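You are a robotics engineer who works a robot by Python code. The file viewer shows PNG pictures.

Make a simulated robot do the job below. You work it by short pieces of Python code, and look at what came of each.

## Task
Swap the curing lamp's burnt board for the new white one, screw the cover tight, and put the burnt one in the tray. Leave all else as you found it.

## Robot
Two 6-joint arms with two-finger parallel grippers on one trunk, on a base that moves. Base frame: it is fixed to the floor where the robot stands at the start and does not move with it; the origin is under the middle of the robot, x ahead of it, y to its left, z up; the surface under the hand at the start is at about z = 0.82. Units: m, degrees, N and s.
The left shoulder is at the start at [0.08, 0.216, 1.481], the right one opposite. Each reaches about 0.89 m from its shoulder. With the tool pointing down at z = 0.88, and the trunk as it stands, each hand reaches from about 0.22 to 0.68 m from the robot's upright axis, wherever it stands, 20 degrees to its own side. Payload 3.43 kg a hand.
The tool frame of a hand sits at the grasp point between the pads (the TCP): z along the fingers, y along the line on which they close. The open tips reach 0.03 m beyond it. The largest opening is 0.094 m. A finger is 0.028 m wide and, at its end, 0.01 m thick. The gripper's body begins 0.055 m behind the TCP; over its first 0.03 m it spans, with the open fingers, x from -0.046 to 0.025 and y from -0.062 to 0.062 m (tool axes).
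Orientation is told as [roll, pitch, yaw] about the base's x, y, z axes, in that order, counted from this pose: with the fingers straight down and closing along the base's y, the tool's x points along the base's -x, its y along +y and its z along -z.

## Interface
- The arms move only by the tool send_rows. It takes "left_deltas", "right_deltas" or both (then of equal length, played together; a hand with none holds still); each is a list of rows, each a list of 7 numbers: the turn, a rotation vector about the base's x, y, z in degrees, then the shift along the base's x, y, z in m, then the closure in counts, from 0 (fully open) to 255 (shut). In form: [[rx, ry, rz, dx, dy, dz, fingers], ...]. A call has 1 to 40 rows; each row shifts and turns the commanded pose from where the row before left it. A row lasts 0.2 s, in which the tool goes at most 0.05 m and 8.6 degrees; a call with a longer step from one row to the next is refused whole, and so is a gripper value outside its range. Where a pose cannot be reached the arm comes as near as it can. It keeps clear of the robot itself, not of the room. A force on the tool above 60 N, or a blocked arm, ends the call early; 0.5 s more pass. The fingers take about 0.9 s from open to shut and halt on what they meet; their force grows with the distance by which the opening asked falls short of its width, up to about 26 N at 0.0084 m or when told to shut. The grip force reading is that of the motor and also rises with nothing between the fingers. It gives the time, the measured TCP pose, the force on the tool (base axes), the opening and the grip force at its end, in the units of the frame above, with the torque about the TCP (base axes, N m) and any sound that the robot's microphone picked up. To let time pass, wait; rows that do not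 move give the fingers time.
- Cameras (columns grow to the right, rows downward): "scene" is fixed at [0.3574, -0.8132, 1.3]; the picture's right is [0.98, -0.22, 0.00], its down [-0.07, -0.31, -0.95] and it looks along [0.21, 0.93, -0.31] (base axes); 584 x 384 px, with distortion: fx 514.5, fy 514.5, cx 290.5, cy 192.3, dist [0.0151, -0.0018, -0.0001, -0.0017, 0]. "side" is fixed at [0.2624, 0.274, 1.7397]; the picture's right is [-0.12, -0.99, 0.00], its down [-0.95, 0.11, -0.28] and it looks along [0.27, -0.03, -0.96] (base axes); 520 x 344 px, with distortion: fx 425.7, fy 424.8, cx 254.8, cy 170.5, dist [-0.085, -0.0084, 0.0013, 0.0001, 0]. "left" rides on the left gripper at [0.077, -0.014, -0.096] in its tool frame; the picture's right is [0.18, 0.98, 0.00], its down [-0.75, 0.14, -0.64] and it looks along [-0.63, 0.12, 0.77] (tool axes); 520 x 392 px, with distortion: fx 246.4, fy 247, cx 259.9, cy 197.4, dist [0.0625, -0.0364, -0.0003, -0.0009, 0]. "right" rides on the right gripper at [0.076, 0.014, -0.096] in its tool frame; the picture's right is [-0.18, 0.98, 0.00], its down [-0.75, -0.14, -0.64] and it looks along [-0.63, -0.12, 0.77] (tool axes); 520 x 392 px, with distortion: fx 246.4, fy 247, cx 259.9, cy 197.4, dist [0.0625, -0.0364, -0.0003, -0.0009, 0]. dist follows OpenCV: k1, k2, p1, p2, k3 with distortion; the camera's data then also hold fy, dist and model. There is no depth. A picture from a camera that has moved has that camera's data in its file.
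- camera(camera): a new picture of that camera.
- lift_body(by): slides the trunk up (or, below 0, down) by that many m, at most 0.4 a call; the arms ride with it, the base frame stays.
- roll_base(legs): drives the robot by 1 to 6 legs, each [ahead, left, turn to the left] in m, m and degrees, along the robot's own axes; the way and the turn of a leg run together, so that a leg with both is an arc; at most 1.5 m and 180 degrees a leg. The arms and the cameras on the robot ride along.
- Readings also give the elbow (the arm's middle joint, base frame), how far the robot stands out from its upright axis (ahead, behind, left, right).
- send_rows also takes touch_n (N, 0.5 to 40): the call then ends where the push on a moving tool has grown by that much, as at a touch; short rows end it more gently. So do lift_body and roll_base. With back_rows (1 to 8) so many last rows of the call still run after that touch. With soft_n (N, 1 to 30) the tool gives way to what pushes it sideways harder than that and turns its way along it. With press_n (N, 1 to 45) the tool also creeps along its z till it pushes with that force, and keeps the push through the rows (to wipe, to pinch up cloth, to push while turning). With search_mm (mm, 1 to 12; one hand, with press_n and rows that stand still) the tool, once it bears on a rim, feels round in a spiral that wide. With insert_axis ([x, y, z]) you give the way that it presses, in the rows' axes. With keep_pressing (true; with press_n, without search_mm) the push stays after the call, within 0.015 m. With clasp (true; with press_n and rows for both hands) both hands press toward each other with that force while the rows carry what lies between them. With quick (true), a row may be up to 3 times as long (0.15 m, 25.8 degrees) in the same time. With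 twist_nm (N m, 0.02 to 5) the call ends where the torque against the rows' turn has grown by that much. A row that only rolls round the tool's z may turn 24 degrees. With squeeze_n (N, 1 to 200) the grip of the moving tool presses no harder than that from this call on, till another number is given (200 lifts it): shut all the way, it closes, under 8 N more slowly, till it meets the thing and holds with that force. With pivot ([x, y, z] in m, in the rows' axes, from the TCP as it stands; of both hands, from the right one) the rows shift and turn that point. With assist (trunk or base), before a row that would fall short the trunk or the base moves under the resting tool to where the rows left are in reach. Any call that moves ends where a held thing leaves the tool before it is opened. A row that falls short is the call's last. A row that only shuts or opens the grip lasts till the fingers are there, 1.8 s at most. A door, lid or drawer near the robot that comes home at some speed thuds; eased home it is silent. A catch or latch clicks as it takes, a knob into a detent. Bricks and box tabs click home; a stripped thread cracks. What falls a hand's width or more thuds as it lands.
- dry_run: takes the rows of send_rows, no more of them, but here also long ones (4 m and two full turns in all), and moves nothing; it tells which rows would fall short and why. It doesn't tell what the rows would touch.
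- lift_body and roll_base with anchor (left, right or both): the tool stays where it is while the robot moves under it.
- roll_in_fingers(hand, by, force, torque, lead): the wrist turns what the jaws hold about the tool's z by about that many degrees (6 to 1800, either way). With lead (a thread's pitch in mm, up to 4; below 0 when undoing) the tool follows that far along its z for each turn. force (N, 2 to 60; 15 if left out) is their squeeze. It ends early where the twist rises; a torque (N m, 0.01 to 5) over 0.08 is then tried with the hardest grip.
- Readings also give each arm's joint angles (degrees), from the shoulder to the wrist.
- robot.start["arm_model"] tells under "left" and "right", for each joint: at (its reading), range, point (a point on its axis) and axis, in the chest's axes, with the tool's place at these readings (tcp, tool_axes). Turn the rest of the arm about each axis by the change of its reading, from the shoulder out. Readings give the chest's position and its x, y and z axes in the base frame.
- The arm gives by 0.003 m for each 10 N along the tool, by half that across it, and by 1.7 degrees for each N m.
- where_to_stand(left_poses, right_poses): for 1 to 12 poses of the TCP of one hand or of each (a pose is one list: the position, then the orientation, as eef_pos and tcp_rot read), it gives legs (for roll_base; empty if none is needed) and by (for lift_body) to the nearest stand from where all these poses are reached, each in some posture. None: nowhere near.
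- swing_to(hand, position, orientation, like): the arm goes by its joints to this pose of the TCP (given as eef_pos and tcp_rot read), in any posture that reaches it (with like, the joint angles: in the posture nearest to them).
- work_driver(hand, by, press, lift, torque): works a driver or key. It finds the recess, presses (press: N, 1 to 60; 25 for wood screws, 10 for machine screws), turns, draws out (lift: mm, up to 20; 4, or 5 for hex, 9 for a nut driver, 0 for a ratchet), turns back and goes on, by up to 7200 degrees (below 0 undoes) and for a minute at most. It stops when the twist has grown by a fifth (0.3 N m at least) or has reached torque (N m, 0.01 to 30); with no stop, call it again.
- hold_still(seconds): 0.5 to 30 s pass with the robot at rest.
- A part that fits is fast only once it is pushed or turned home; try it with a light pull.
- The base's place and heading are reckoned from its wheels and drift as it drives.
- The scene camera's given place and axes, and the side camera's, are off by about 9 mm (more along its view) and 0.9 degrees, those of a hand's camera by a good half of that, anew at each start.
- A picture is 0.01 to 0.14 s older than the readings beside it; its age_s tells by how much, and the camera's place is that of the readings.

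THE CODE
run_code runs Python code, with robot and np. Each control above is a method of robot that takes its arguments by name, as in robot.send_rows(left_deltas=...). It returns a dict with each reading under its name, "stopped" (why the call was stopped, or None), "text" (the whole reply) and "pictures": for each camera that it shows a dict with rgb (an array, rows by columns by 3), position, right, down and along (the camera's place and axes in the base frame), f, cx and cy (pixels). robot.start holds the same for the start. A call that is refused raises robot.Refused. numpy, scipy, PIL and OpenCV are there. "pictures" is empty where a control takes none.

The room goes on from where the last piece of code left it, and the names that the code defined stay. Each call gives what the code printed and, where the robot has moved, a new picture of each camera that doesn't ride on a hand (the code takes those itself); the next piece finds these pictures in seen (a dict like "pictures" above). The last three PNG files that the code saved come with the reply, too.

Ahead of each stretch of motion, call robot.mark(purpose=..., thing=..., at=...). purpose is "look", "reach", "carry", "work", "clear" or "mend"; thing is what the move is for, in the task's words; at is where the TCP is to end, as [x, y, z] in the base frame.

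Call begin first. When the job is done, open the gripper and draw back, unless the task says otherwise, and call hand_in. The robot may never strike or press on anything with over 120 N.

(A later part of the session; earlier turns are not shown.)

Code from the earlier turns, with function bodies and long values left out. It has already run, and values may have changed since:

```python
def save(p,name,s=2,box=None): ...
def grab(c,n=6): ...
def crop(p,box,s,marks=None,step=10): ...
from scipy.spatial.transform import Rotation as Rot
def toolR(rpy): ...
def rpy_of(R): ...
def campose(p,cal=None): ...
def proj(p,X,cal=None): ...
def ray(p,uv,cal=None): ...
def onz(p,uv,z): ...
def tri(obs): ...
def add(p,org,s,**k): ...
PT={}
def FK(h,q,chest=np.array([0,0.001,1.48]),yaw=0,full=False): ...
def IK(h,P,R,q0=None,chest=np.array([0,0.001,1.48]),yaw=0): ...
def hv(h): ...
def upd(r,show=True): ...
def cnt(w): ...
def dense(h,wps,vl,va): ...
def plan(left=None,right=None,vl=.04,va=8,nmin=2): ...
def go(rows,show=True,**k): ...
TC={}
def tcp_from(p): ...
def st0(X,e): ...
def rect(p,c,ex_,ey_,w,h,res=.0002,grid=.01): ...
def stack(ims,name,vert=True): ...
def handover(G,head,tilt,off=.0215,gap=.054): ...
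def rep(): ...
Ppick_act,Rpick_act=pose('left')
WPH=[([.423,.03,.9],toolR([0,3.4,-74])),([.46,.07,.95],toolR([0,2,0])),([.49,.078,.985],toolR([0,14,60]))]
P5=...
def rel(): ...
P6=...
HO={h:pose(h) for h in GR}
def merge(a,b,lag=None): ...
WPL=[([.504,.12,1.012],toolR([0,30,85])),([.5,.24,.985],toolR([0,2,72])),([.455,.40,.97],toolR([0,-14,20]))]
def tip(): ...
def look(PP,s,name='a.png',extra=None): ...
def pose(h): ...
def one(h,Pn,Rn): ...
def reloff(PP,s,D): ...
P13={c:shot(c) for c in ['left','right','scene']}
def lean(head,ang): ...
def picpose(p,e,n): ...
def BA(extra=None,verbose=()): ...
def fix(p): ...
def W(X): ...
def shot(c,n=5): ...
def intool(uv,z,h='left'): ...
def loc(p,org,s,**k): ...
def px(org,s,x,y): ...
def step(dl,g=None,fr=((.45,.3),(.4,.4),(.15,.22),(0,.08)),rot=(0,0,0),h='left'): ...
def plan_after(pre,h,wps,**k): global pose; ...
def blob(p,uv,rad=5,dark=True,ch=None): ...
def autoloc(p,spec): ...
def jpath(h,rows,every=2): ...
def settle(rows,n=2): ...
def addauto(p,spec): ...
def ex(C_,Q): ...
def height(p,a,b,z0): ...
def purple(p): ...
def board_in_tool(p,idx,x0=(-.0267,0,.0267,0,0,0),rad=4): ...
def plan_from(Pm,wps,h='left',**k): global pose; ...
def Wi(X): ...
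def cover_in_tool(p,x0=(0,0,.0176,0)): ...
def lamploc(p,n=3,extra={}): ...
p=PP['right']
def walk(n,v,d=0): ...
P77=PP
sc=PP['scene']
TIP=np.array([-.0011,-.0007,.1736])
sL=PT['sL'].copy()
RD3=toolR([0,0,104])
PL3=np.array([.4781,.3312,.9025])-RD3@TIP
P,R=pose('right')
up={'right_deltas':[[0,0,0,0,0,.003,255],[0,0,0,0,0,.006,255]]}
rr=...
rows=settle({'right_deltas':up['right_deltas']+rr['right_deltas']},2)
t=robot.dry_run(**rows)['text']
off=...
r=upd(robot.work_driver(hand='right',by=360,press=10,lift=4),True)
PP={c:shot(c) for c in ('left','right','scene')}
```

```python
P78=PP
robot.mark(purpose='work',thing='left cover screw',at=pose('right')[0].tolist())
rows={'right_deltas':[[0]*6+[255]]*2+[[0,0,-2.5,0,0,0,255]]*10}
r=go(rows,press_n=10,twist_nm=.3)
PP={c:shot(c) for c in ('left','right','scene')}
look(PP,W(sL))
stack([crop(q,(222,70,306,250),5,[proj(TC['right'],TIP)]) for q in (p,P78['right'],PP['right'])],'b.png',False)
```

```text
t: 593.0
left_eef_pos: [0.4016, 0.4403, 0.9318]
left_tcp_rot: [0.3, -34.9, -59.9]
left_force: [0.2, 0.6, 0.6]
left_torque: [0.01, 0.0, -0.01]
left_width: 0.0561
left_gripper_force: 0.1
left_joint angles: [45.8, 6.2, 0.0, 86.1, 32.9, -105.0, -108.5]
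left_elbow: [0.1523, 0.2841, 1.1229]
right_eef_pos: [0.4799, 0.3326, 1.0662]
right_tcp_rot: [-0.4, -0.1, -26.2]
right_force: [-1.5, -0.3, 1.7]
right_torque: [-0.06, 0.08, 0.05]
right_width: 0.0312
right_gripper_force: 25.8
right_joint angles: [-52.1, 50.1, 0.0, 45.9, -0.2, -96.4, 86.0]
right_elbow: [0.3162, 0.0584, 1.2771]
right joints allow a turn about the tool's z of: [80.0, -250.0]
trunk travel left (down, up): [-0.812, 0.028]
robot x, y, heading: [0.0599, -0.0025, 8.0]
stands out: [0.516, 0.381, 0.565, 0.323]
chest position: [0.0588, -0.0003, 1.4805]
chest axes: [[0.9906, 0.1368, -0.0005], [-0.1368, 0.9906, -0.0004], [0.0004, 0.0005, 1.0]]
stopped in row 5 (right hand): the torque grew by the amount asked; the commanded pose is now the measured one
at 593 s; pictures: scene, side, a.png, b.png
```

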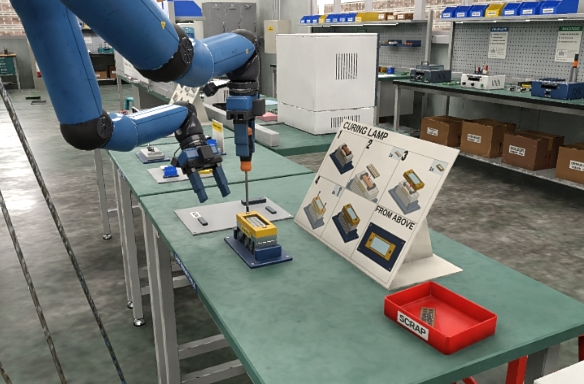

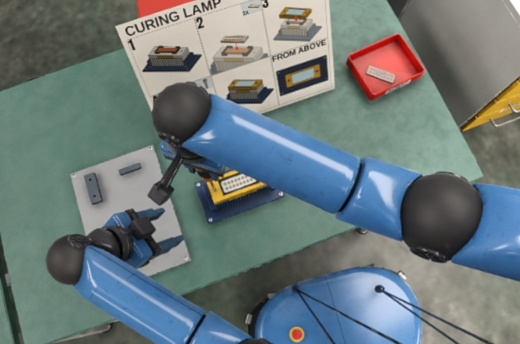

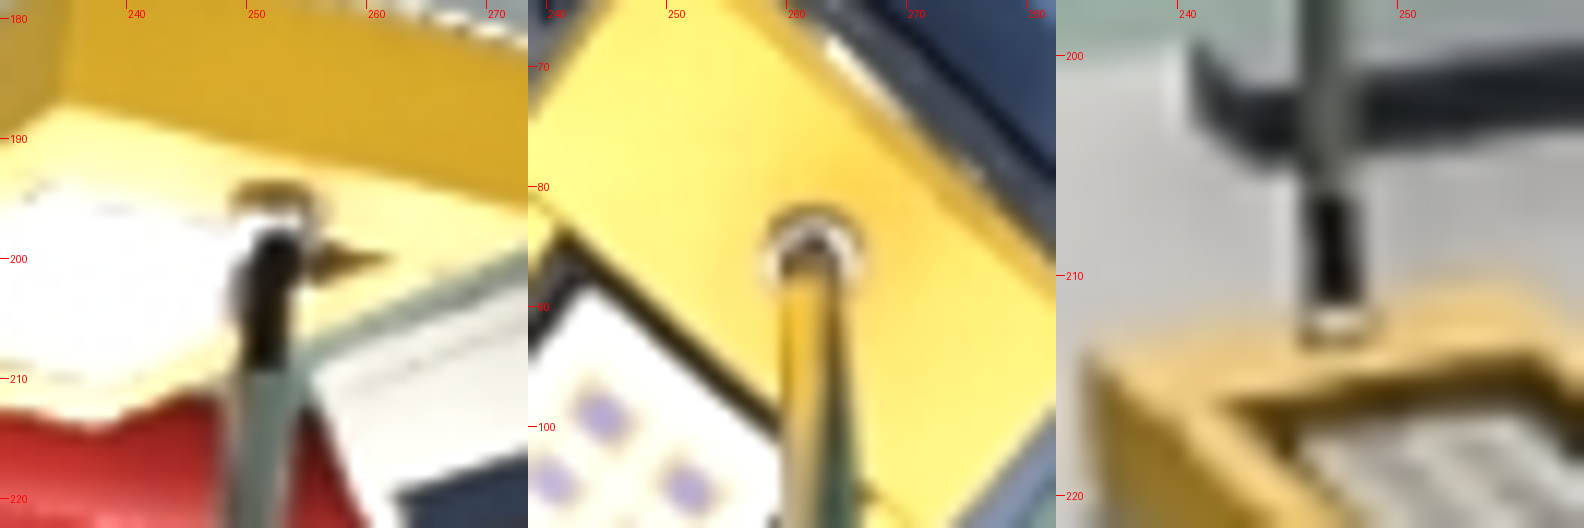

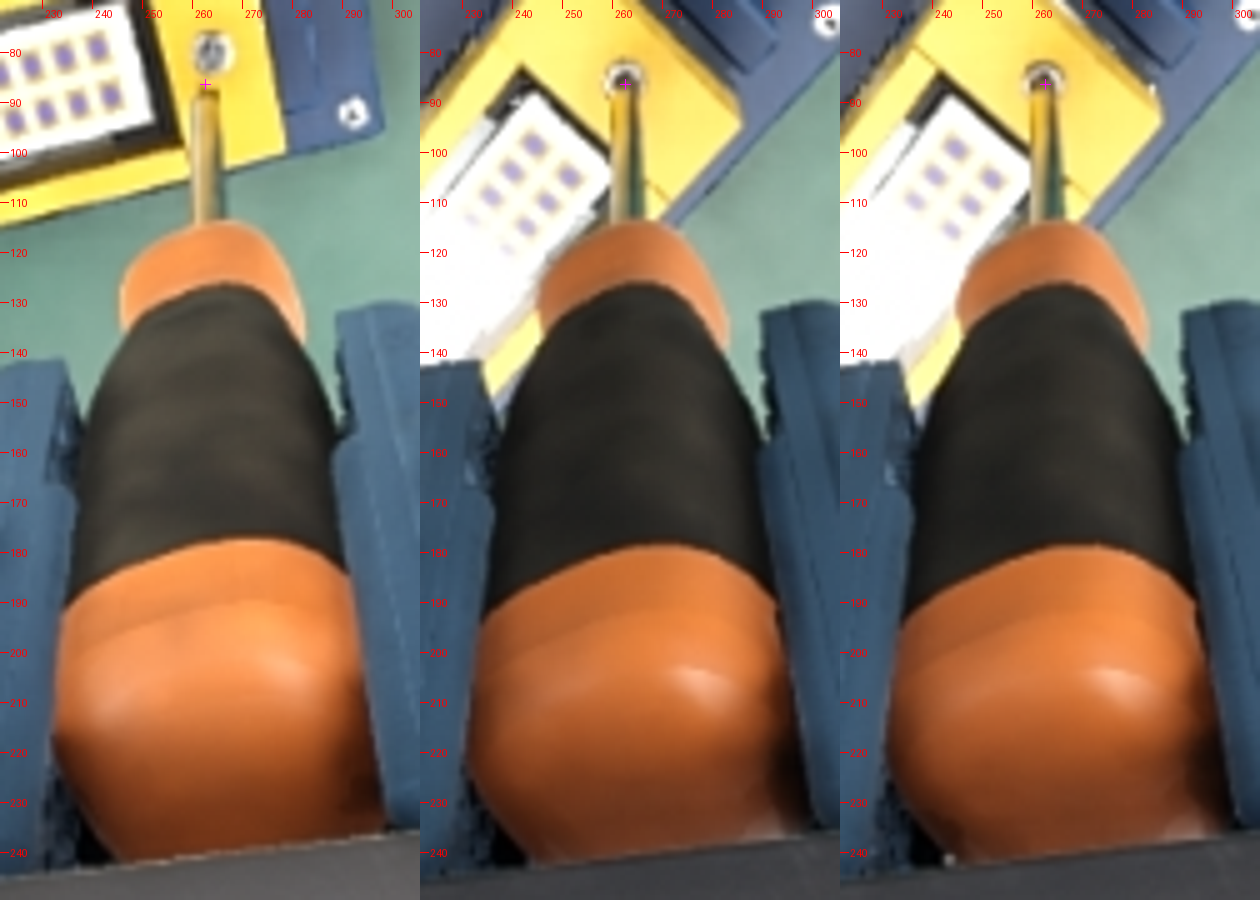

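```python
print({k:(v[0],rpy_of(v[1])) for k,v in HO.items()}, Ppick_act, rpy_of(Rpick_act))
print([(w[0],rpy_of(w[1])) for w in WPL]);print([(w[0],rpy_of(w[1])) for w in WPH])
PHR,RHR=HO['right'];PHL,RHL=HO['left']
Rz=lambda a:Rot.from_rotvec([0,0,a],degrees=True).as_matrix()
RHR2=RHR@Rz(10)
P,R=pose('right')
up=[[0,0,0,0,0,.003,255],[0,0,0,0,0,.007,255]]
rr=plan_from(Wi(P+[0,0,.010]),[(P+[0,-.02,.026],toolR([2,0,-22])),(np.array([.49,.16,1.085]),toolR([24,0,-4.7])@Rz(14)),(PHR,RHR2)],h='right',vl=.035,va=7)
rr={'right_deltas':up+rr['right_deltas']}
PL0=PHL+RHL@np.array([-.012,0,-.03])
rl=plan(left=[(np.array([.455,.40,.97]),toolR([0,-14,20])),(np.array([.5,.24,.995]),toolR([0,6,72])),(PL0,RHL)],vl=.035,va=8)
print(len(rr['right_deltas']),len(rl['left_deltas']))
rows=settle(merge(rr,rl,5),1)
print(len(rows['left_deltas']),robot.dry_run(**rows)['text'])
jpath('right',rr);jpath('left',rl)
def trace(h,rows):
    P,R=pose(h);o=[]
    for w in rows[h+'_deltas']:
        P=P+w[3:6];R=Rot.from_rotvec(w[:3],degrees=True).as_matrix()@R;o.append((P,R))
    return o
for (A,RA),(B,RB) in zip(trace('right',rows),trace('left',rows)):
    print('tip',A+RA@TIP,'L',B,'Lcam',B+RB@[.077,-.014,-.096],'tip in L',RB.T@(A+RA@TIP-B),'R in L',RB.T@(A-B))
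ims=[crop(q['left'],(130,40,390,260),3) for q in (P5,P6) if 'left' in q]
stack(ims,'a.png',False)
```

```text
{'left': (array([0.4997, 0.074 , 1.0161]), array([-0.2882, 40.0028, 85.0846])), 'right': (array([0.4954, 0.0179, 1.0334]), array([49.9205, -0.2939, -4.2798]))} [0.4205 0.0258 0.8541] [  0.154    3.3755 -78.1815]
[([0.504, 0.12, 1.012], array([ 0., 30., 85.])), ([0.5, 0.24, 0.985], array([ 0.,  2., 72.])), ([0.455, 0.4, 0.97], array([  0., -14.,  20.]))]
[([0.423, 0.03, 0.9], array([  0. ,   3.4, -74. ])), ([0.46, 0.07, 0.95], array([0., 2., 0.])), ([0.49, 0.078, 0.985], array([-0., 14., 60.]))]
14 24
30 every row is in reach
0 [0.4792 0.3329 1.0698] [-52.   50.1   0.   46.1  -0.1 -96.7  86. ] 0.0 18.3
2 [0.4792 0.3254 1.0849] [ -51.6   47.7    0.    53.5    0.  -100.7   84. ] 0.0 14.3
4 [0.4811 0.2703 1.092 ] [ -47.2   34.3    0.    79.2    3.9 -105.8   77.5] 0.0 9.2
6 [0.4868 0.2041 1.0885] [ -39.9   22.3    0.    97.2   10.8 -104.9   71.6] 0.0 10.1
8 [0.4911 0.1382 1.0818] [ -30.1   11.4    0.   109.3   20.4 -100.2   63.3] 0.0 14.8
10 [0.4937 0.0751 1.0614] [-17.4   1.3   0.  113.7  33.2 -92.2  49.6] 0.0 22.8
12 [0.4953 0.0253 1.0373] [ -5.5  -4.3   0.  111.1  45.5 -88.3  34.2] 0.0 26.7
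13 [0.4954 0.0179 1.0334] [ -3.7  -4.8   0.  110.3  47.3 -88.1  31.7] 0.0 26.9
0 [0.4026 0.4401 0.933 ] [  45.6    5.4    0.    87.4   32.9 -104.1 -105.6] 0.0 10.9
2 [0.4108 0.4382 0.9395] [ 43.8   2.5   0.   93.2  31.2 -99.7 -90.7] 0.0 15.3
4 [0.4207 0.4331 0.947 ] [ 40.2  -0.5   0.   99.2  27.  -94.7 -72.5] 0.0 20.3
6 [0.4311 0.4252 0.9543] [ 34.9  -2.6   0.  104.   20.5 -91.  -52.8] 0.0 24.0
8 [0.442  0.4147 0.9617] [ 28.3  -3.4   0.  107.1  12.1 -89.6 -31.9] 0.0 25.4
10 [0.4533 0.402  0.9689] [ 21.1  -2.4   0.  108.    3.2 -91.5 -10.7] 0.0 23.5
12 [0.4671 0.3777 0.9757] [ 15.4   0.9   0.  106.4   0.2 -97.9   9.5] 0.0 17.1
14 [0.4834 0.3317 0.9819] [   8.2    4.     0.   104.3    0.2 -104.2   31.5] 0.0 10.8
16 [0.4964 0.276  0.989 ] [   1.2    6.9    0.   102.1    2.9 -109.3   54.2] 0.0 5.7
18 [0.5005 0.2215 0.9989] [  -2.8    8.7    0.   101.    11.4 -112.8   72.9] 0.0 2.2
20 [0.5016 0.1632 1.0138] [  -3.9    9.2    0.   100.    27.5 -112.4   85.5] 0.0 2.6
22 [0.5019 0.1105 1.029 ] [  -6.1    8.6    0.    99.2   40.2 -108.1   95.5] 0.0 6.9
23 [0.5019 0.1024 1.0314] [  -6.5    8.5    0.    99.1   42.  -107.1   96.9] 0.0 7.9
tip [0.4796 0.3306 0.8962] L [0.4012 0.4401 0.9317] Lcam [0.3295 0.535  0.9664] tip in L [-0.0896  0.0125  0.1059] R in L [-0.1872  0.014  -0.0377]
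tip [0.4796 0.3306 0.9032] L [0.4012 0.4401 0.9317] Lcam [0.3295 0.535  0.9664] tip in L [-0.0936  0.0125  0.1001] R in L [-0.1912  0.014  -0.0435]
tip [0.4807 0.3257 0.9113] L [0.4012 0.4401 0.9317] Lcam [0.3295 0.535  0.9664] tip in L [-0.1022  0.011   0.0962] R in L [-0.2012  0.0103 -0.0464]
tip [0.4827 0.3127 0.9194] L [0.4012 0.4401 0.9317] Lcam [0.3295 0.535  0.9664] tip in L [-0.1169  0.0063  0.0966] R in L [-0.2212 -0.0006 -0.042 ]
tip [0.4856 0.2947 0.9201] L [0.4012 0.4401 0.9317] Lcam [0.3295 0.535  0.9664] tip in L [-0.1313 -0.0003  0.1057] R in L [-0.2451 -0.0158 -0.0245]
tip [0.4892 0.2755 0.9213] L [0.4026 0.4401 0.933 ] Lcam [0.3273 0.5316 0.9689] tip in L [-0.1463 -0.0162  0.1142] R in L [-0.2659 -0.0422 -0.009 ]
tip [0.4928 0.2557 0.9229] L [0.4061 0.4396 0.9358] Lcam [0.323  0.5229 0.9747] tip in L [-0.1584 -0.0462  0.1194] R in L [-0.2789 -0.0864  0.0011]
tip [0.4959 0.236  0.9251] L [0.4108 0.4382 0.9395] Lcam [0.319  0.5094 0.9825] tip in L [-0.1634 -0.0862  0.1192] R in L [-0.2799 -0.1437  0.004 ]
tip [0.4989 0.2182 0.9279] L [0.4157 0.4361 0.9432] Lcam [0.3169 0.494  0.9905] tip in L [-0.1606 -0.1258  0.1141] R in L [-0.2691 -0.2029  0.0028]
tip [0.5018 0.2011 0.9283] L [0.4207 0.4331 0.947 ] Lcam [0.3169 0.477  0.9985] tip in L [-0.1493 -0.1639  0.1079] R in L [-0.2454 -0.2605  0.0003]
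tip [0.5041 0.1839 0.9265] L [0.4258 0.4295 0.9506] Lcam [0.3191 0.4587 1.0064] tip in L [-0.13   -0.2     0.1006] R in L [-0.2096 -0.3139 -0.0035]
tip [0.5058 0.1663 0.9237] L [0.4311 0.4252 0.9543] Lcam [0.3236 0.4394 1.0142] tip in L [-0.1037 -0.233   0.092 ] R in L [-0.1633 -0.3613 -0.0087]
tip [0.5066 0.1543 0.9217] L [0.4365 0.4202 0.958 ] Lcam [0.3303 0.4195 1.0218] tip in L [-0.0707 -0.2559  0.0803] R in L [-0.1089 -0.3917 -0.0209]
tip [0.5068 0.1497 0.921 ] L [0.442  0.4147 0.9617] Lcam [0.3393 0.3993 1.0292] tip in L [-0.0343 -0.2654  0.0666] R in L [-0.0516 -0.4015 -0.0398]
tip [0.5068 0.1497 0.921 ] L [0.4476 0.4086 0.9653] Lcam [0.3504 0.3791 1.0361] tip in L [ 0.0022 -0.264   0.0532] R in L [ 0.0045 -0.3948 -0.0609]
tip [0.5068 0.1497 0.921 ] L [0.4533 0.402  0.9689] Lcam [0.3635 0.3592 1.0427] tip in L [ 0.0375 -0.2563  0.0417] R in L [ 0.0589 -0.3791 -0.0791]
tip [0.5068 0.1497 0.921 ] L [0.4595 0.3932 0.9724] Lcam [0.3786 0.341  1.0504] tip in L [ 0.0709 -0.2398  0.041 ] R in L [ 0.1126 -0.3558 -0.0813]
tip [0.5068 0.1497 0.921 ] L [0.4671 0.3777 0.9757] Lcam [0.3962 0.3187 1.0584] tip in L [ 0.0979 -0.2119  0.0458] R in L [ 0.1597 -0.3201 -0.0751]
tip [0.5068 0.1497 0.921 ] L [0.4753 0.3567 0.9787] Lcam [0.4154 0.2925 1.0661] tip in L [ 0.1154 -0.1765  0.0521] R in L [ 0.1962 -0.2744 -0.0664]
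tip [0.5068 0.1497 0.921 ] L [0.4834 0.3317 0.9819] Lcam [0.4352 0.2639 1.0736] tip in L [ 0.122  -0.1378  0.0593] R in L [ 0.2201 -0.2229 -0.0559]
tip [0.5068 0.1497 0.921 ] L [0.4907 0.3043 0.9852] Lcam [0.4546 0.2346 1.081 ] tip in L [ 0.1178 -0.0997  0.0669] R in L [ 0.2312 -0.1702 -0.0441]
tip [0.5068 0.1497 0.921 ] L [0.4964 0.276  0.989 ] Lcam [0.4727 0.206  1.0885] tip in L [ 0.104  -0.0663  0.0741] R in L [ 0.2305 -0.1201 -0.0319]
tip [0.5068 0.1497 0.921 ] L [0.4996 0.2483 0.9935] Lcam [0.4885 0.1799 1.0961] tip in L [ 0.0831 -0.0405  0.0806] R in L [ 0.2202 -0.0763 -0.0197]
tip [0.5068 0.1497 0.921 ] L [0.5005 0.2215 0.9989] Lcam [0.4972 0.163  1.108 ] tip in L [ 0.051  -0.0252  0.0896] R in L [ 0.1999 -0.0518  0.0044]
tip [0.5068 0.1497 0.921 ] L [0.5011 0.1932 1.0057] Lcam [0.503  0.1489 1.1214] tip in L [ 0.012  -0.014   0.0936] R in L [ 0.1717 -0.0349  0.0287]
tip [0.5068 0.1497 0.921 ] L [0.5016 0.1632 1.0138] Lcam [0.5082 0.1342 1.134 ] tip in L [-0.0294 -0.0058  0.089 ] R in L [ 0.1381 -0.0202  0.0455]
tip [0.5068 0.1497 0.921 ] L [0.5019 0.132  1.0227] Lcam [0.5125 0.1187 1.1454] tip in L [-0.071  -0.0012  0.0751] R in L [ 0.1011 -0.0084  0.0536]
tip [0.5068 0.1497 0.921 ] L [0.5019 0.1105 1.029 ] Lcam [0.5149 0.1081 1.1521] tip in L [-0.0978 -0.0004  0.0605] R in L [ 0.0757 -0.0023  0.0539]
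tip [0.5068 0.1497 0.921 ] L [0.5019 0.1024 1.0314] Lcam [0.5157 0.104  1.1545] tip in L [-0.1074 -0.0005  0.054 ] R in L [ 0.0662 -0.0005  0.0529]
tip [0.5068 0.1497 0.921 ] L [0.5019 0.1024 1.0314] Lcam [0.5157 0.104  1.1545] tip in L [-0.1074 -0.0005  0.054 ] R in L [ 0.0662 -0.0005  0.0529]
at 593 s; pictures: scene, side, a.png
```

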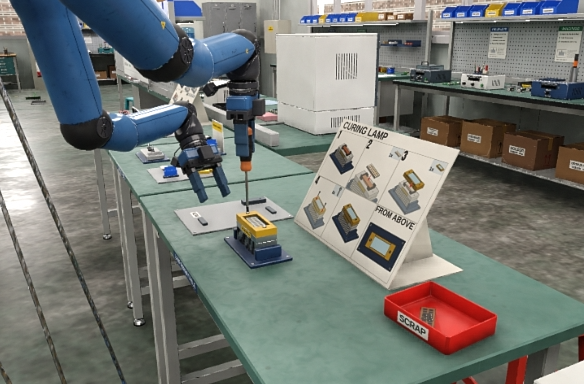

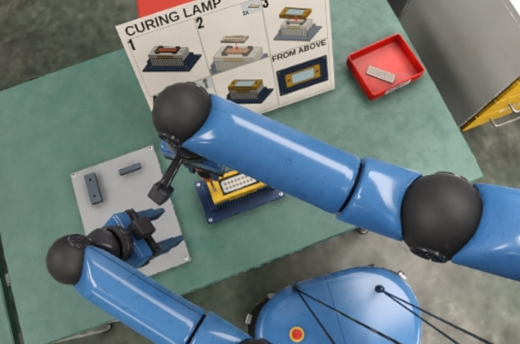

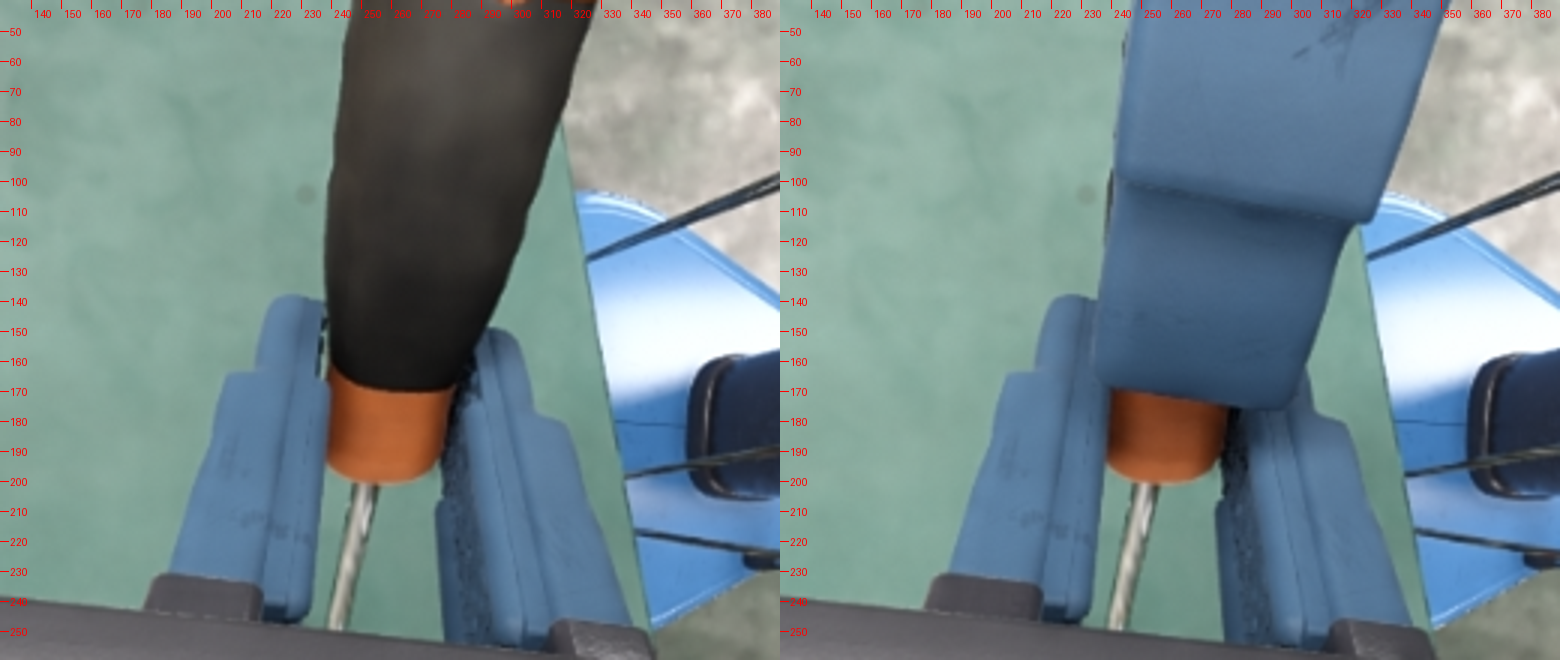

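```python
robot.mark(purpose='carry',thing='screwdriver',at=PHR.tolist())
r=go(rows)
PP={c:shot(c) for c in ('left','right','scene')};P79=PP
rel()
stack([crop(PP['left'],(130,0,390,260),3),crop(PP['right'],(130,0,390,260),3)],'a.png',False)
stack([crop(PP['scene'],(220,60,380,240),5)],'b.png')
```

```text
t: 599.3
left_eef_pos: [0.504, 0.1018, 1.0321]
left_tcp_rot: [-0.6, 40.2, 84.8]
left_force: [0.5, -0.4, 0.6]
left_torque: [0.01, -0.01, -0.02]
left_width: 0.0561
left_gripper_force: 0.2
left_joint angles: [-6.4, 8.7, 0.0, 99.0, 42.1, -107.1, 96.6]
left_elbow: [0.1993, 0.2256, 1.1288]
right_eef_pos: [0.4932, 0.0165, 1.0336]
right_tcp_rot: [49.7, 7.3, -10.8]
right_force: [-0.7, -0.3, 0.0]
right_torque: [-0.05, 0.01, -0.04]
right_width: 0.0312
right_gripper_force: 25.9
right_joint angles: [-3.7, -5.4, 0.0, 110.9, 47.4, -87.9, 31.8]
right_elbow: [0.1723, -0.2027, 1.117]
left joints allow a turn about the tool's z of: [260.0, -70.0]
right joints allow a turn about the tool's z of: [140.0, -200.0]
trunk travel left (down, up): [-0.812, 0.028]
robot x, y, heading: [0.0599, -0.0025, 8.0]
stands out: [0.535, 0.381, 0.326, 0.323]
chest position: [0.0589, -0.001, 1.4807]
chest axes: [[0.9906, 0.1368, -0.0001], [-0.1368, 0.9906, -0.0001], [0.0001, 0.0001, 1.0]]
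right in left [0.0678 0.0043 0.0542] [-1.      0.0062 -0.0045] [ 0.0068  0.9853 -0.1705]
at 599 s; pictures: scene, side, a.png, b.png
```

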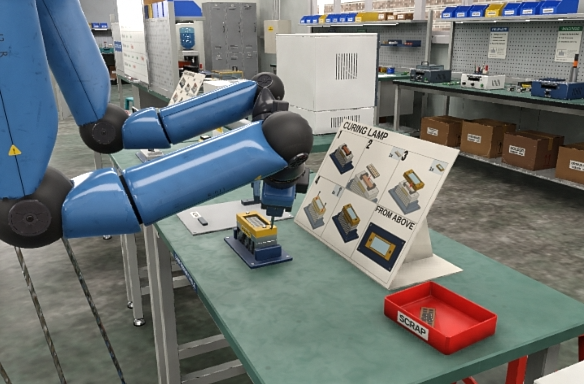

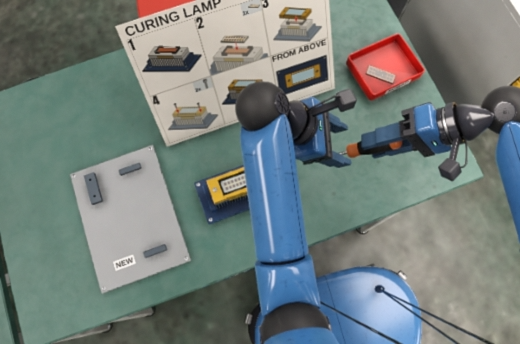

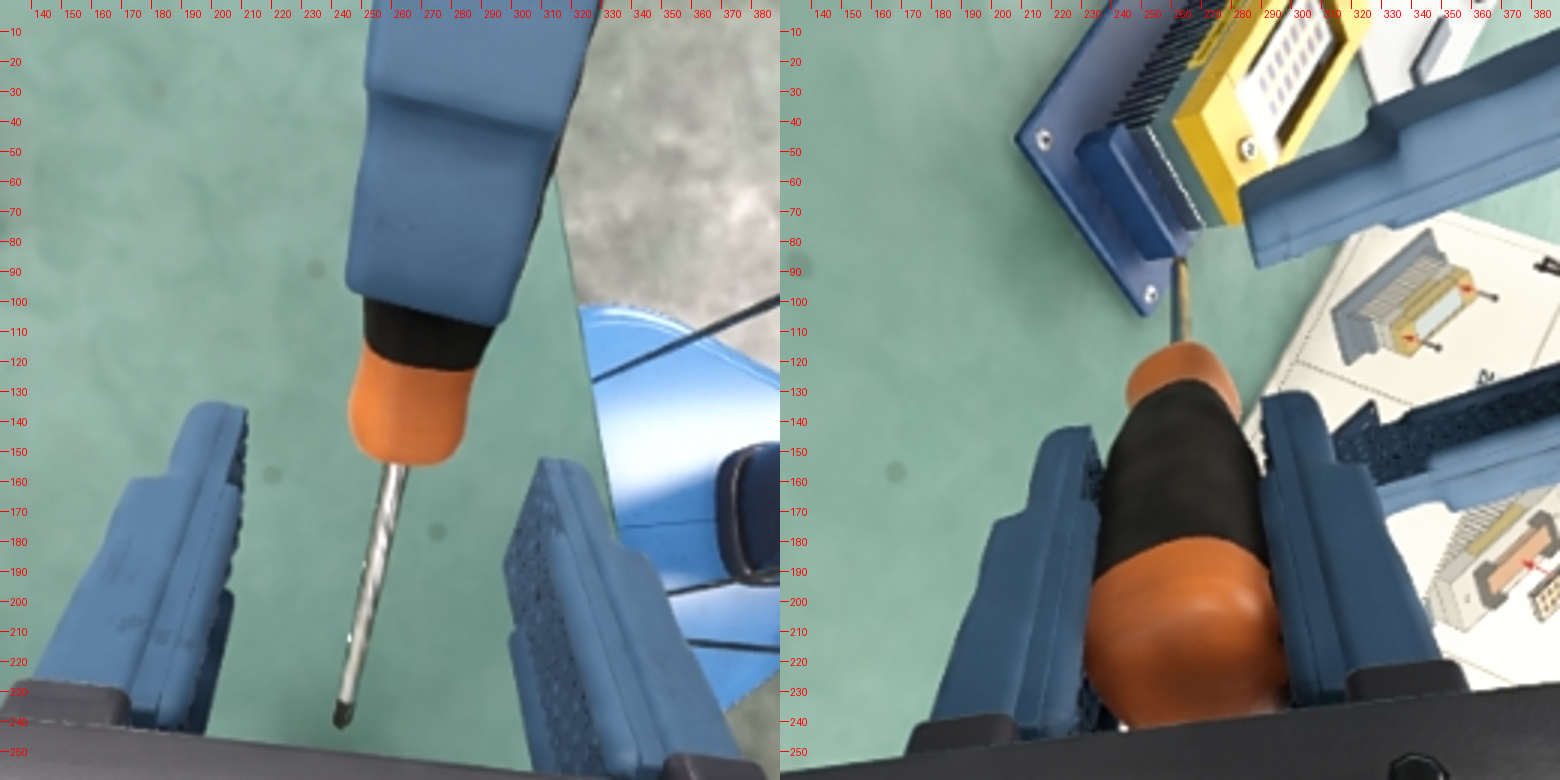

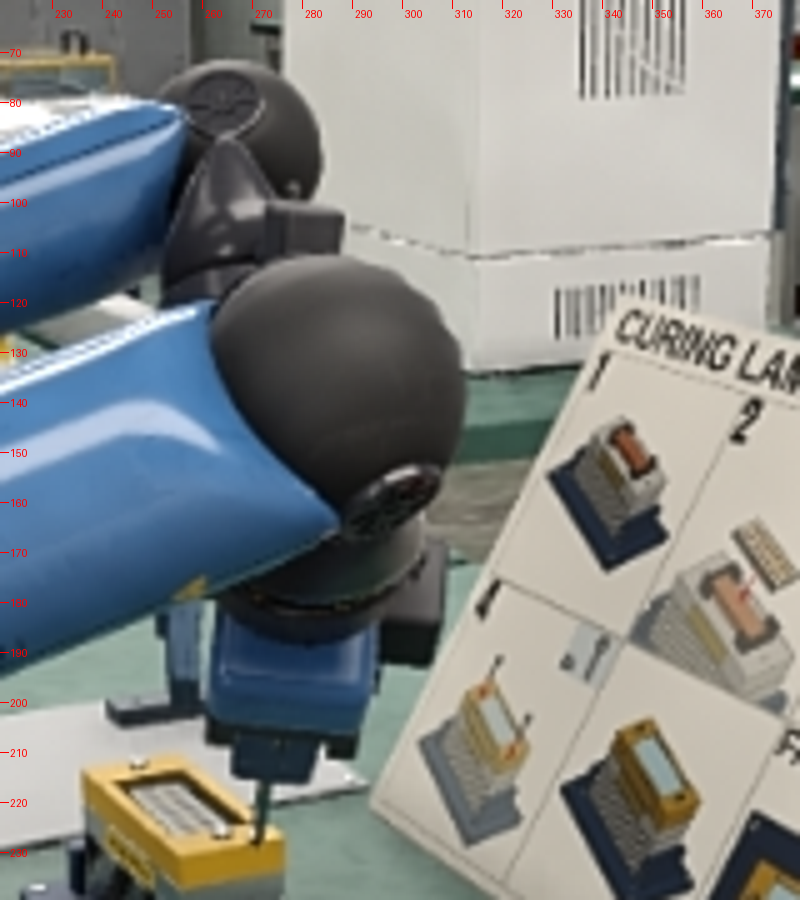

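```python
for z in (.052,.054): print(z,intool(np.array([243.7,242.]),z),intool(np.array([262,154.]),z),intool(np.array([265.8,139.]),z))
print('before',intool(np.array([252,201.]),.0225),intool(np.array([242.3,249.]),.0225))
A,RA=pose('right');B,RB=pose('left');print(RB.T@(A+RA@TIP-B))
print('left overshoot',RB.T@(B-PL0),'right',RB.T@(A-PHR))
```

```text
0.052 [-0.1016  0.0046  0.052 ] [-0.0054  0.0039  0.052 ] [0.0062 0.0042 0.052 ]
0.054 [-0.104   0.0049  0.054 ] [-0.0066  0.0041  0.054 ] [0.0052 0.0045 0.054 ]
before [-0.0244  0.0003  0.0225] [-0.0748  0.0009  0.0225]
[-0.1058  0.0044  0.0543]
left overshoot [ 0.0002 -0.0018 -0.0002] right [0.002  0.0032 0.001 ]
at 599 s; pictures: none, as the robot has not moved
```

```python
dl=RB@np.array([.014,.0024,.0312])
robot.mark(purpose='reach',thing='screwdriver',at=(B+dl).tolist())
r=go(settle(step(dl,g=round(cnt(.040)),fr=((.22,.22),(.38,.38),(.28,.28),(.12,.12))),1),squeeze_n=200)
rel()
PP={c:shot(c) for c in ('left','right')}
stack([crop(PP['left'],(130,40,390,260),3),crop(P6['left'],(130,40,390,260),3)],'a.png',False)
stack([crop(PP['right'],(130,40,390,260),3),crop(P6['right'],(130,40,390,260),3)],'b.png',False)
```

```text
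t: 600.4
left_eef_pos: [0.497, 0.0725, 1.016]
left_tcp_rot: [-0.6, 40.0, 84.9]
left_force: [-0.6, 0.3, -0.4]
left_torque: [-0.01, 0.02, -0.06]
left_width: 0.04
left_gripper_force: 0.0
left_joint angles: [-10.7, 7.3, 0.0, 97.8, 41.2, -102.5, 98.1]
left_elbow: [0.192, 0.218, 1.1279]
right_eef_pos: [0.4933, 0.0164, 1.0335]
right_tcp_rot: [49.7, 7.3, -10.8]
right_force: [0.4, 0.8, -1.0]
right_torque: [-0.07, 0.05, -0.02]
right_width: 0.0312
right_gripper_force: 25.6
right_joint angles: [-3.7, -5.4, 0.0, 110.9, 47.4, -87.9, 31.8]
right_elbow: [0.1723, -0.2027, 1.117]
left joints allow a turn about the tool's z of: [270.0, -70.0]
trunk travel left (down, up): [-0.812, 0.028]
robot x, y, heading: [0.0599, -0.0025, 8.0]
stands out: [0.525, 0.381, 0.326, 0.323]
chest position: [0.0591, -0.0011, 1.4807]
chest axes: [[0.9906, 0.1368, -0.0003], [-0.1368, 0.9906, 0.0], [0.0003, 0.0, 1.0]]
right in left [ 0.0551 -0.0002  0.0224] [-1.      0.0052 -0.0024] [ 0.0055  0.9852 -0.1715]
at 600 s; pictures: scene, side, a.png, b.png
```

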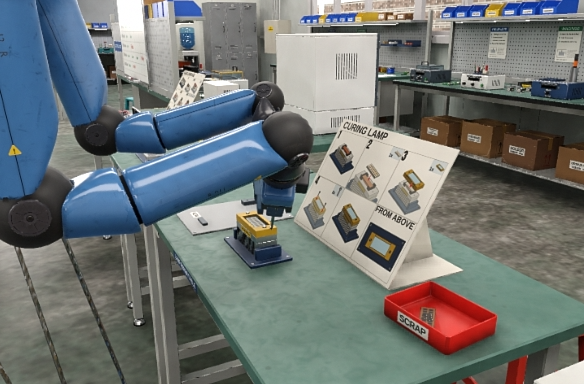

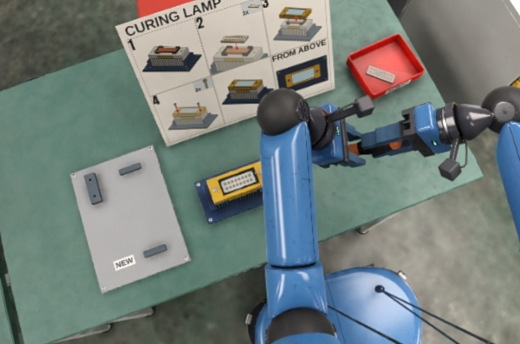

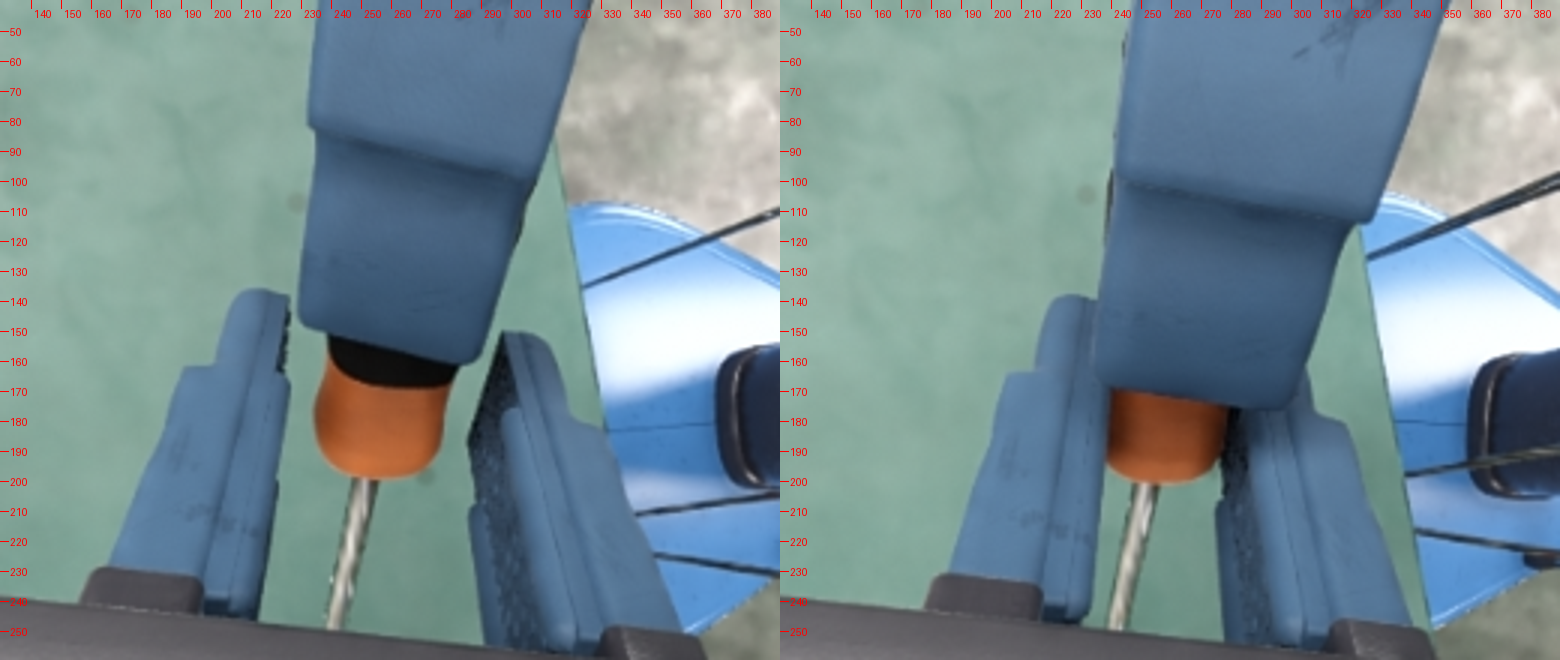

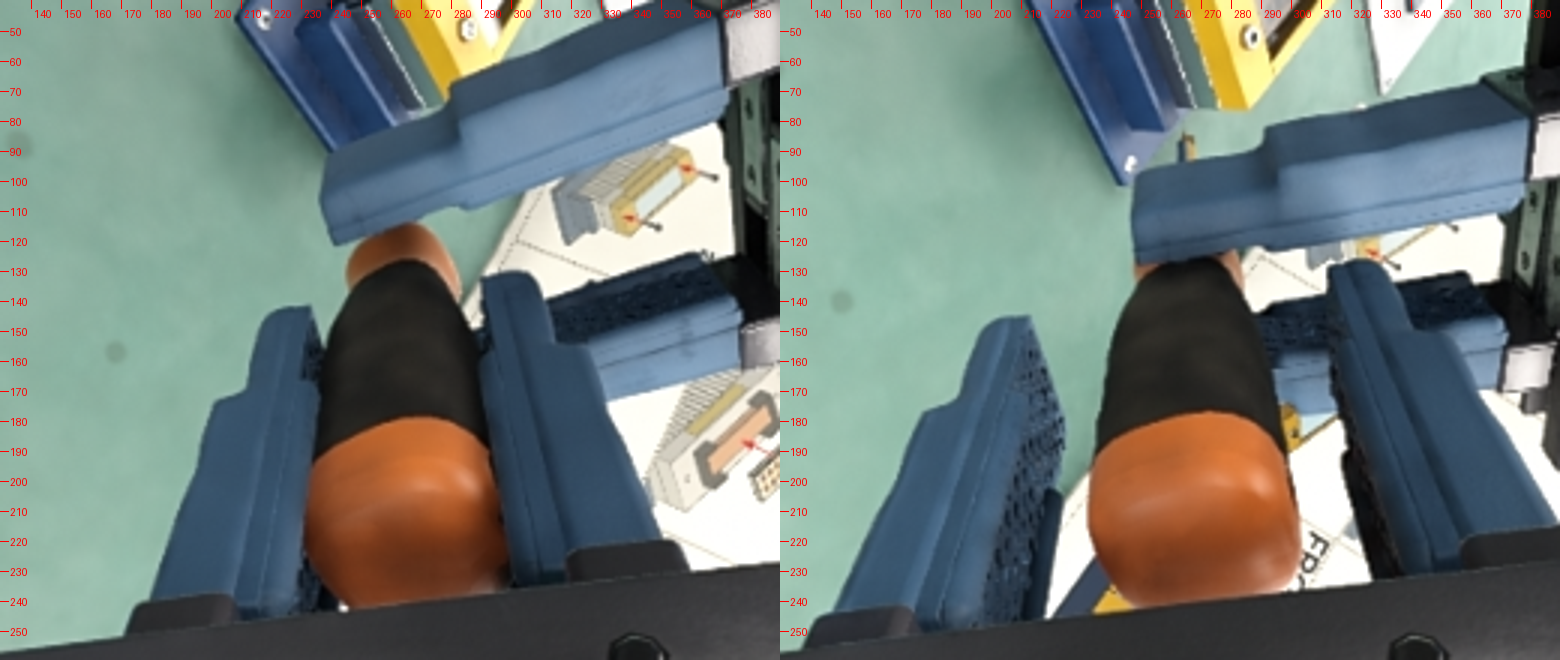

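```python
r=go({'left_deltas':[[0]*6+[255]]},show=False,squeeze_n=200)
print(r['left_width'],r['left_gripper_force'],r['left_force'],r['right_force'],r['stopped'])
assert .018<r['left_width']<.03 and r['left_gripper_force']>23
robot.mark(purpose='clear',thing='screwdriver',at=pose('right')[0].tolist())
r=go({'right_deltas':[[0]*6+[round(cnt(.054))]]})
rel()
PP={c:shot(c) for c in ('left','right')}
stack([crop(PP['left'],(130,40,390,260),3),crop(PP['right'],(130,40,390,260),3)],'a.png',False)
A,RA=pose('right');B,RB=pose('left')
PRE=np.array([.46,-.30,1.06]);RRE=toolR([25,0,-10])
rr=plan(right=[(A+RA@[0,0,-.06],RA,cnt(.056)),(A+RA@[0,0,-.10],RA,cnt(.065)),(np.array([.475,-.17,1.10]),toolR([42,4,-10]),0),(PRE,RRE,0)],vl=.04)
Pabove=W(Ppick_act)+[0,0,.014]
rl=plan(left=[(np.array([.49,.078,.985]),toolR([0,14,60])),(np.array([.46,.07,.95]),toolR([0,2,0])),(np.array([.423,.03,.897]),toolR([0,3.4,-73])),(Pabove,Rpick_act)],vl=.03,va=7.8)
rows=settle(merge(rr,rl,5),1)
print(len(rows['left_deltas']),robot.dry_run(**rows)['text'])
jpath('right',rr);jpath('left',rl)
for (A,RA),(B,RB) in zip(trace('right',rows),trace('left',rows)):
    print('tip',B+RB@[-.119,0,.0225],'butt',B+RB@[.09,0,.0225],'butt in R',RA.T@(B+RB@[.09,0,.0225]-A),'R',A)
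```

```text
0.027 26.1 [-0.4, -0.2, 0.3] [-0.3, 0.0, -0.4] None
t: 602.3
left_eef_pos: [0.4971, 0.0716, 1.0163]
left_tcp_rot: [-0.5, 40.1, 84.8]
left_force: [-0.4, -0.5, 0.4]
left_mean force: [-0.16, 0.12, -0.13]
left_torque: [0.0, 0.0, -0.01]
left_width: 0.027
left_gripper_force: 26.1
left_joint angles: [-10.7, 7.4, 0.0, 97.7, 41.2, -102.5, 98.1]
left_elbow: [0.192, 0.218, 1.1279]
right_eef_pos: [0.4936, 0.0165, 1.0333]
right_tcp_rot: [49.7, 7.3, -10.8]
right_force: [-0.1, 0.5, 0.7]
right_mean force: [-0.23, -0.04, -0.21]
right_torque: [0.01, -0.01, 0.0]
right_width: 0.054
right_gripper_force: 0.0
right_joint angles: [-3.7, -5.4, 0.0, 110.8, 47.4, -87.8, 31.8]
right_elbow: [0.1694, -0.2015, 1.1156]
right joints allow a turn about the tool's z of: [140.0, -200.0]
trunk travel left (down, up): [-0.812, 0.028]
robot x, y, heading: [0.0599, -0.0025, 8.0]
stands out: [0.526, 0.381, 0.326, 0.323]
chest position: [0.059, -0.0011, 1.4807]
chest axes: [[0.9906, 0.1368, -0.0002], [-0.1368, 0.9906, 0.0], [0.0002, 0.0, 1.0]]
right in left [ 0.0545 -0.0004  0.0223] [-1.      0.0056 -0.0034] [ 0.0061  0.9854 -0.1702]
31 right hand would fall short: row 6, 7, 8, 9, 10 (row 6: joint 5 at its end (1 is at the shoulder); short by 0.031 m and 2.0 degrees; no clear posture reaches the last pose from here; it does with the base -0.141 m ahead and 0.141 to the left; it does with the tool turned by [-2.0, -13.0, -6.0] degrees about the base axes; with assist the robot looks for a place from which the rows are in reach)
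0 [0.4917 0.0061 1.0419] [ -1.8  -5.7   0.  112.5  48.  -90.2  31.6] 0.0 24.8
2 [ 0.4875 -0.0441  1.0871] [   7.3   -5.2    0.   120.4   51.4 -102.1   32.5] 0.0 12.9
4 [ 0.4806 -0.1177  1.0996] [  19.2   -3.9    0.   123.7   51.6 -114.5   26.3] 0.0 0.5
6 [ 0.4723 -0.1948  1.0981] [  30.1   -1.6    0.   124.2   47.1 -124.5   16.1] 0.0 -9.5
8 [ 0.4639 -0.2681  1.0752] [  38.    -0.1    0.   121.9   35.1 -127.8    0.7] 0.0 -12.8
10 [ 0.46 -0.3   1.06] [  41.     0.2    0.   119.9   29.  -126.8   -6.9] 0.0 -11.8
0 [0.4967 0.0726 1.0131] [ -11.4    7.7    0.    97.5   39.4 -103.2   96.7] 0.0 11.8
2 [0.4947 0.0759 1.0008] [ -15.2    9.4    0.    96.5   29.6 -106.7   89.3] 0.0 8.3
4 [0.4912 0.0779 0.9882] [ -20.4   10.5    0.    95.6   17.8 -109.    80.9] 0.0 6.0
6 [0.4862 0.0776 0.9779] [ -23.3   10.4    0.    94.7   11.8 -109.1   68. ] 0.0 5.9
8 [0.4789 0.0761 0.9692] [ -25.5    9.4    0.    94.8    8.3 -108.4   53.8] 0.0 6.6
10 [0.4704 0.0737 0.961 ] [ -27.9    7.9    0.    95.6    4.8 -107.    40. ] 0.0 8.0
12 [0.4619 0.0708 0.9523] [ -30.4    6.     0.    96.5    1.6 -104.8   26.5] 0.0 10.2
14 [0.4539 0.0663 0.9434] [ -32.1    5.     0.    96.1    0.4 -103.3   12.5] 0.0 11.7
16 [0.4456 0.0585 0.936 ] [ -34.1    4.4    0.    95.5   -0.3 -102.5   -1.1] 0.0 12.5
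18 [0.4372 0.0488 0.9276] [ -36.3    4.     0.    94.5   -0.9 -101.2  -14.4] 0.0 13.8
20 [0.4295 0.0386 0.9152] [-38.7   3.7   0.   92.6  -1.6 -99.1 -27.6] 0.0 15.9
22 [0.4226 0.0295 0.8951] [-40.8   3.5   0.   89.2  -2.2 -95.3 -40.9] 0.0 19.7
24 [0.4203 0.0262 0.8681] [-41.5   3.8   0.   84.   -2.5 -90.1 -44.5] 0.0 24.9
tip [0.504  0.1482 0.9218] butt [ 0.4897 -0.0111  1.0563] butt in R [ 0.0005 -0.0002 -0.0226] R [0.4917 0.0061 1.0419]
tip [0.504  0.1482 0.9218] butt [ 0.4897 -0.0111  1.0563] butt in R [ 0.0005 -0.0002  0.0065] R [ 0.4898 -0.0161  1.0605]
tip [0.504  0.1482 0.9218] butt [ 0.4897 -0.0111  1.0563] butt in R [ 0.0002 -0.0026  0.0451] R [ 0.4875 -0.0441  1.0871]
tip [0.504  0.1482 0.9218] butt [ 0.4897 -0.0111  1.0563] butt in R [0.0026 0.0131 0.0791] R [ 0.4844 -0.0792  1.0985]
tip [0.504  0.1482 0.9218] butt [ 0.4897 -0.0111  1.0563] butt in R [0.0062 0.043  0.1069] R [ 0.4806 -0.1177  1.0996]
tip [0.5071 0.1516 0.9219] butt [ 0.4865 -0.0114  1.0511] butt in R [0.0118 0.0716 0.135 ] R [ 0.4765 -0.1563  1.1   ]
tip [0.5138 0.1583 0.9225] butt [ 0.4792 -0.0114  1.0394] butt in R [0.022  0.1039 0.1607] R [ 0.4723 -0.1948  1.0981]
tip [0.5228 0.1656 0.9245] butt [ 0.4691 -0.0103  1.0238] butt in R [0.0356 0.144  0.1775] R [ 0.4681 -0.2322  1.0892]
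tip [0.5317 0.1705 0.9275] butt [ 0.4591 -0.008   1.0083] butt in R [0.0492 0.1896 0.1838] R [ 0.4639 -0.2681  1.0752]
tip [0.5403 0.173  0.9316] butt [ 0.4491 -0.0047  0.9933] butt in R [0.0614 0.2201 0.1875] R [ 0.4611 -0.2914  1.0643]
tip [0.5499 0.1703 0.9333] butt [0.4382 0.0004 0.9817] butt in R [0.0736 0.2316 0.1944] R [ 0.46 -0.3   1.06]
tip [0.5599 0.1617 0.9312] butt [0.4257 0.0075 0.9745] butt in R [0.0872 0.2329 0.203 ] R [ 0.46 -0.3   1.06]
tip [0.568  0.1512 0.9298] butt [0.4137 0.0155 0.9675] butt in R [0.1004 0.2352 0.2117] R [ 0.46 -0.3   1.06]
tip [0.5742 0.139  0.9287] butt [0.4024 0.0243 0.9608] butt in R [0.113  0.2385 0.2207] R [ 0.46 -0.3   1.06]
tip [0.5784 0.1253 0.9278] butt [0.3923 0.0339 0.9541] butt in R [0.1246 0.2426 0.2299] R [ 0.46 -0.3   1.06]
tip [0.5807 0.1103 0.9269] butt [0.3836 0.0439 0.9475] butt in R [0.135  0.2474 0.2395] R [ 0.46 -0.3   1.06]
tip [0.581  0.0944 0.9258] butt [0.3764 0.0543 0.9408] butt in R [0.1438 0.2528 0.2493] R [ 0.46 -0.3   1.06]
tip [0.5795 0.0779 0.9243] butt [0.3711 0.065  0.934 ] butt in R [0.1509 0.2585 0.2596] R [ 0.46 -0.3   1.06]
tip [0.5757 0.0606 0.9207] butt [0.3674 0.0755 0.9283] butt in R [0.1564 0.2649 0.2688] R [ 0.46 -0.3   1.06]
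tip [0.5695 0.0422 0.9163] butt [0.365  0.0849 0.9244] butt in R [0.1604 0.2713 0.2762] R [ 0.46 -0.3   1.06]
tip [0.561  0.0234 0.9123] butt [0.3642 0.0932 0.9209] butt in R [0.1627 0.2771 0.2827] R [ 0.46 -0.3   1.06]
tip [0.5504 0.0046 0.9083] butt [0.3648 0.1002 0.9175] butt in R [0.1633 0.282  0.2887] R [ 0.46 -0.3   1.06]
tip [ 0.5379 -0.0137  0.9041] butt [0.3669 0.106  0.9138] butt in R [0.1622 0.286  0.2946] R [ 0.46 -0.3   1.06]
tip [ 0.5238 -0.0311  0.8992] butt [0.3705 0.1106 0.9095] butt in R [0.1595 0.2888 0.3007] R [ 0.46 -0.3   1.06]
tip [ 0.5082 -0.047   0.8934] butt [0.3754 0.1139 0.9043] butt in R [0.1552 0.2903 0.3072] R [ 0.46 -0.3   1.06]
tip [ 0.4915 -0.0613  0.8862] butt [0.3815 0.1161 0.8976] butt in R [0.1496 0.2904 0.3146] R [ 0.46 -0.3   1.06]
tip [ 0.4739 -0.0734  0.8774] butt [0.3888 0.1171 0.8893] butt in R [0.1426 0.289  0.3231] R [ 0.46 -0.3   1.06]
tip [ 0.4557 -0.0832  0.8656] butt [0.397 0.117 0.878] butt in R [0.1345 0.2853 0.3339] R [ 0.46 -0.3   1.06]
tip [ 0.4473 -0.0874  0.846 ] butt [0.4005 0.1159 0.8583] butt in R [0.1308 0.2766 0.3515] R [ 0.46 -0.3   1.06]
tip [ 0.4444 -0.0888  0.8387] butt [0.4017 0.1154 0.851 ] butt in R [0.1295 0.2733 0.3581] R [ 0.46 -0.3   1.06]
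tip [ 0.4444 -0.0888  0.8387] butt [0.4017 0.1154 0.851 ] butt in R [0.1295 0.2733 0.3581] R [ 0.46 -0.3   1.06]
at 602 s; pictures: scene, side, a.png
```

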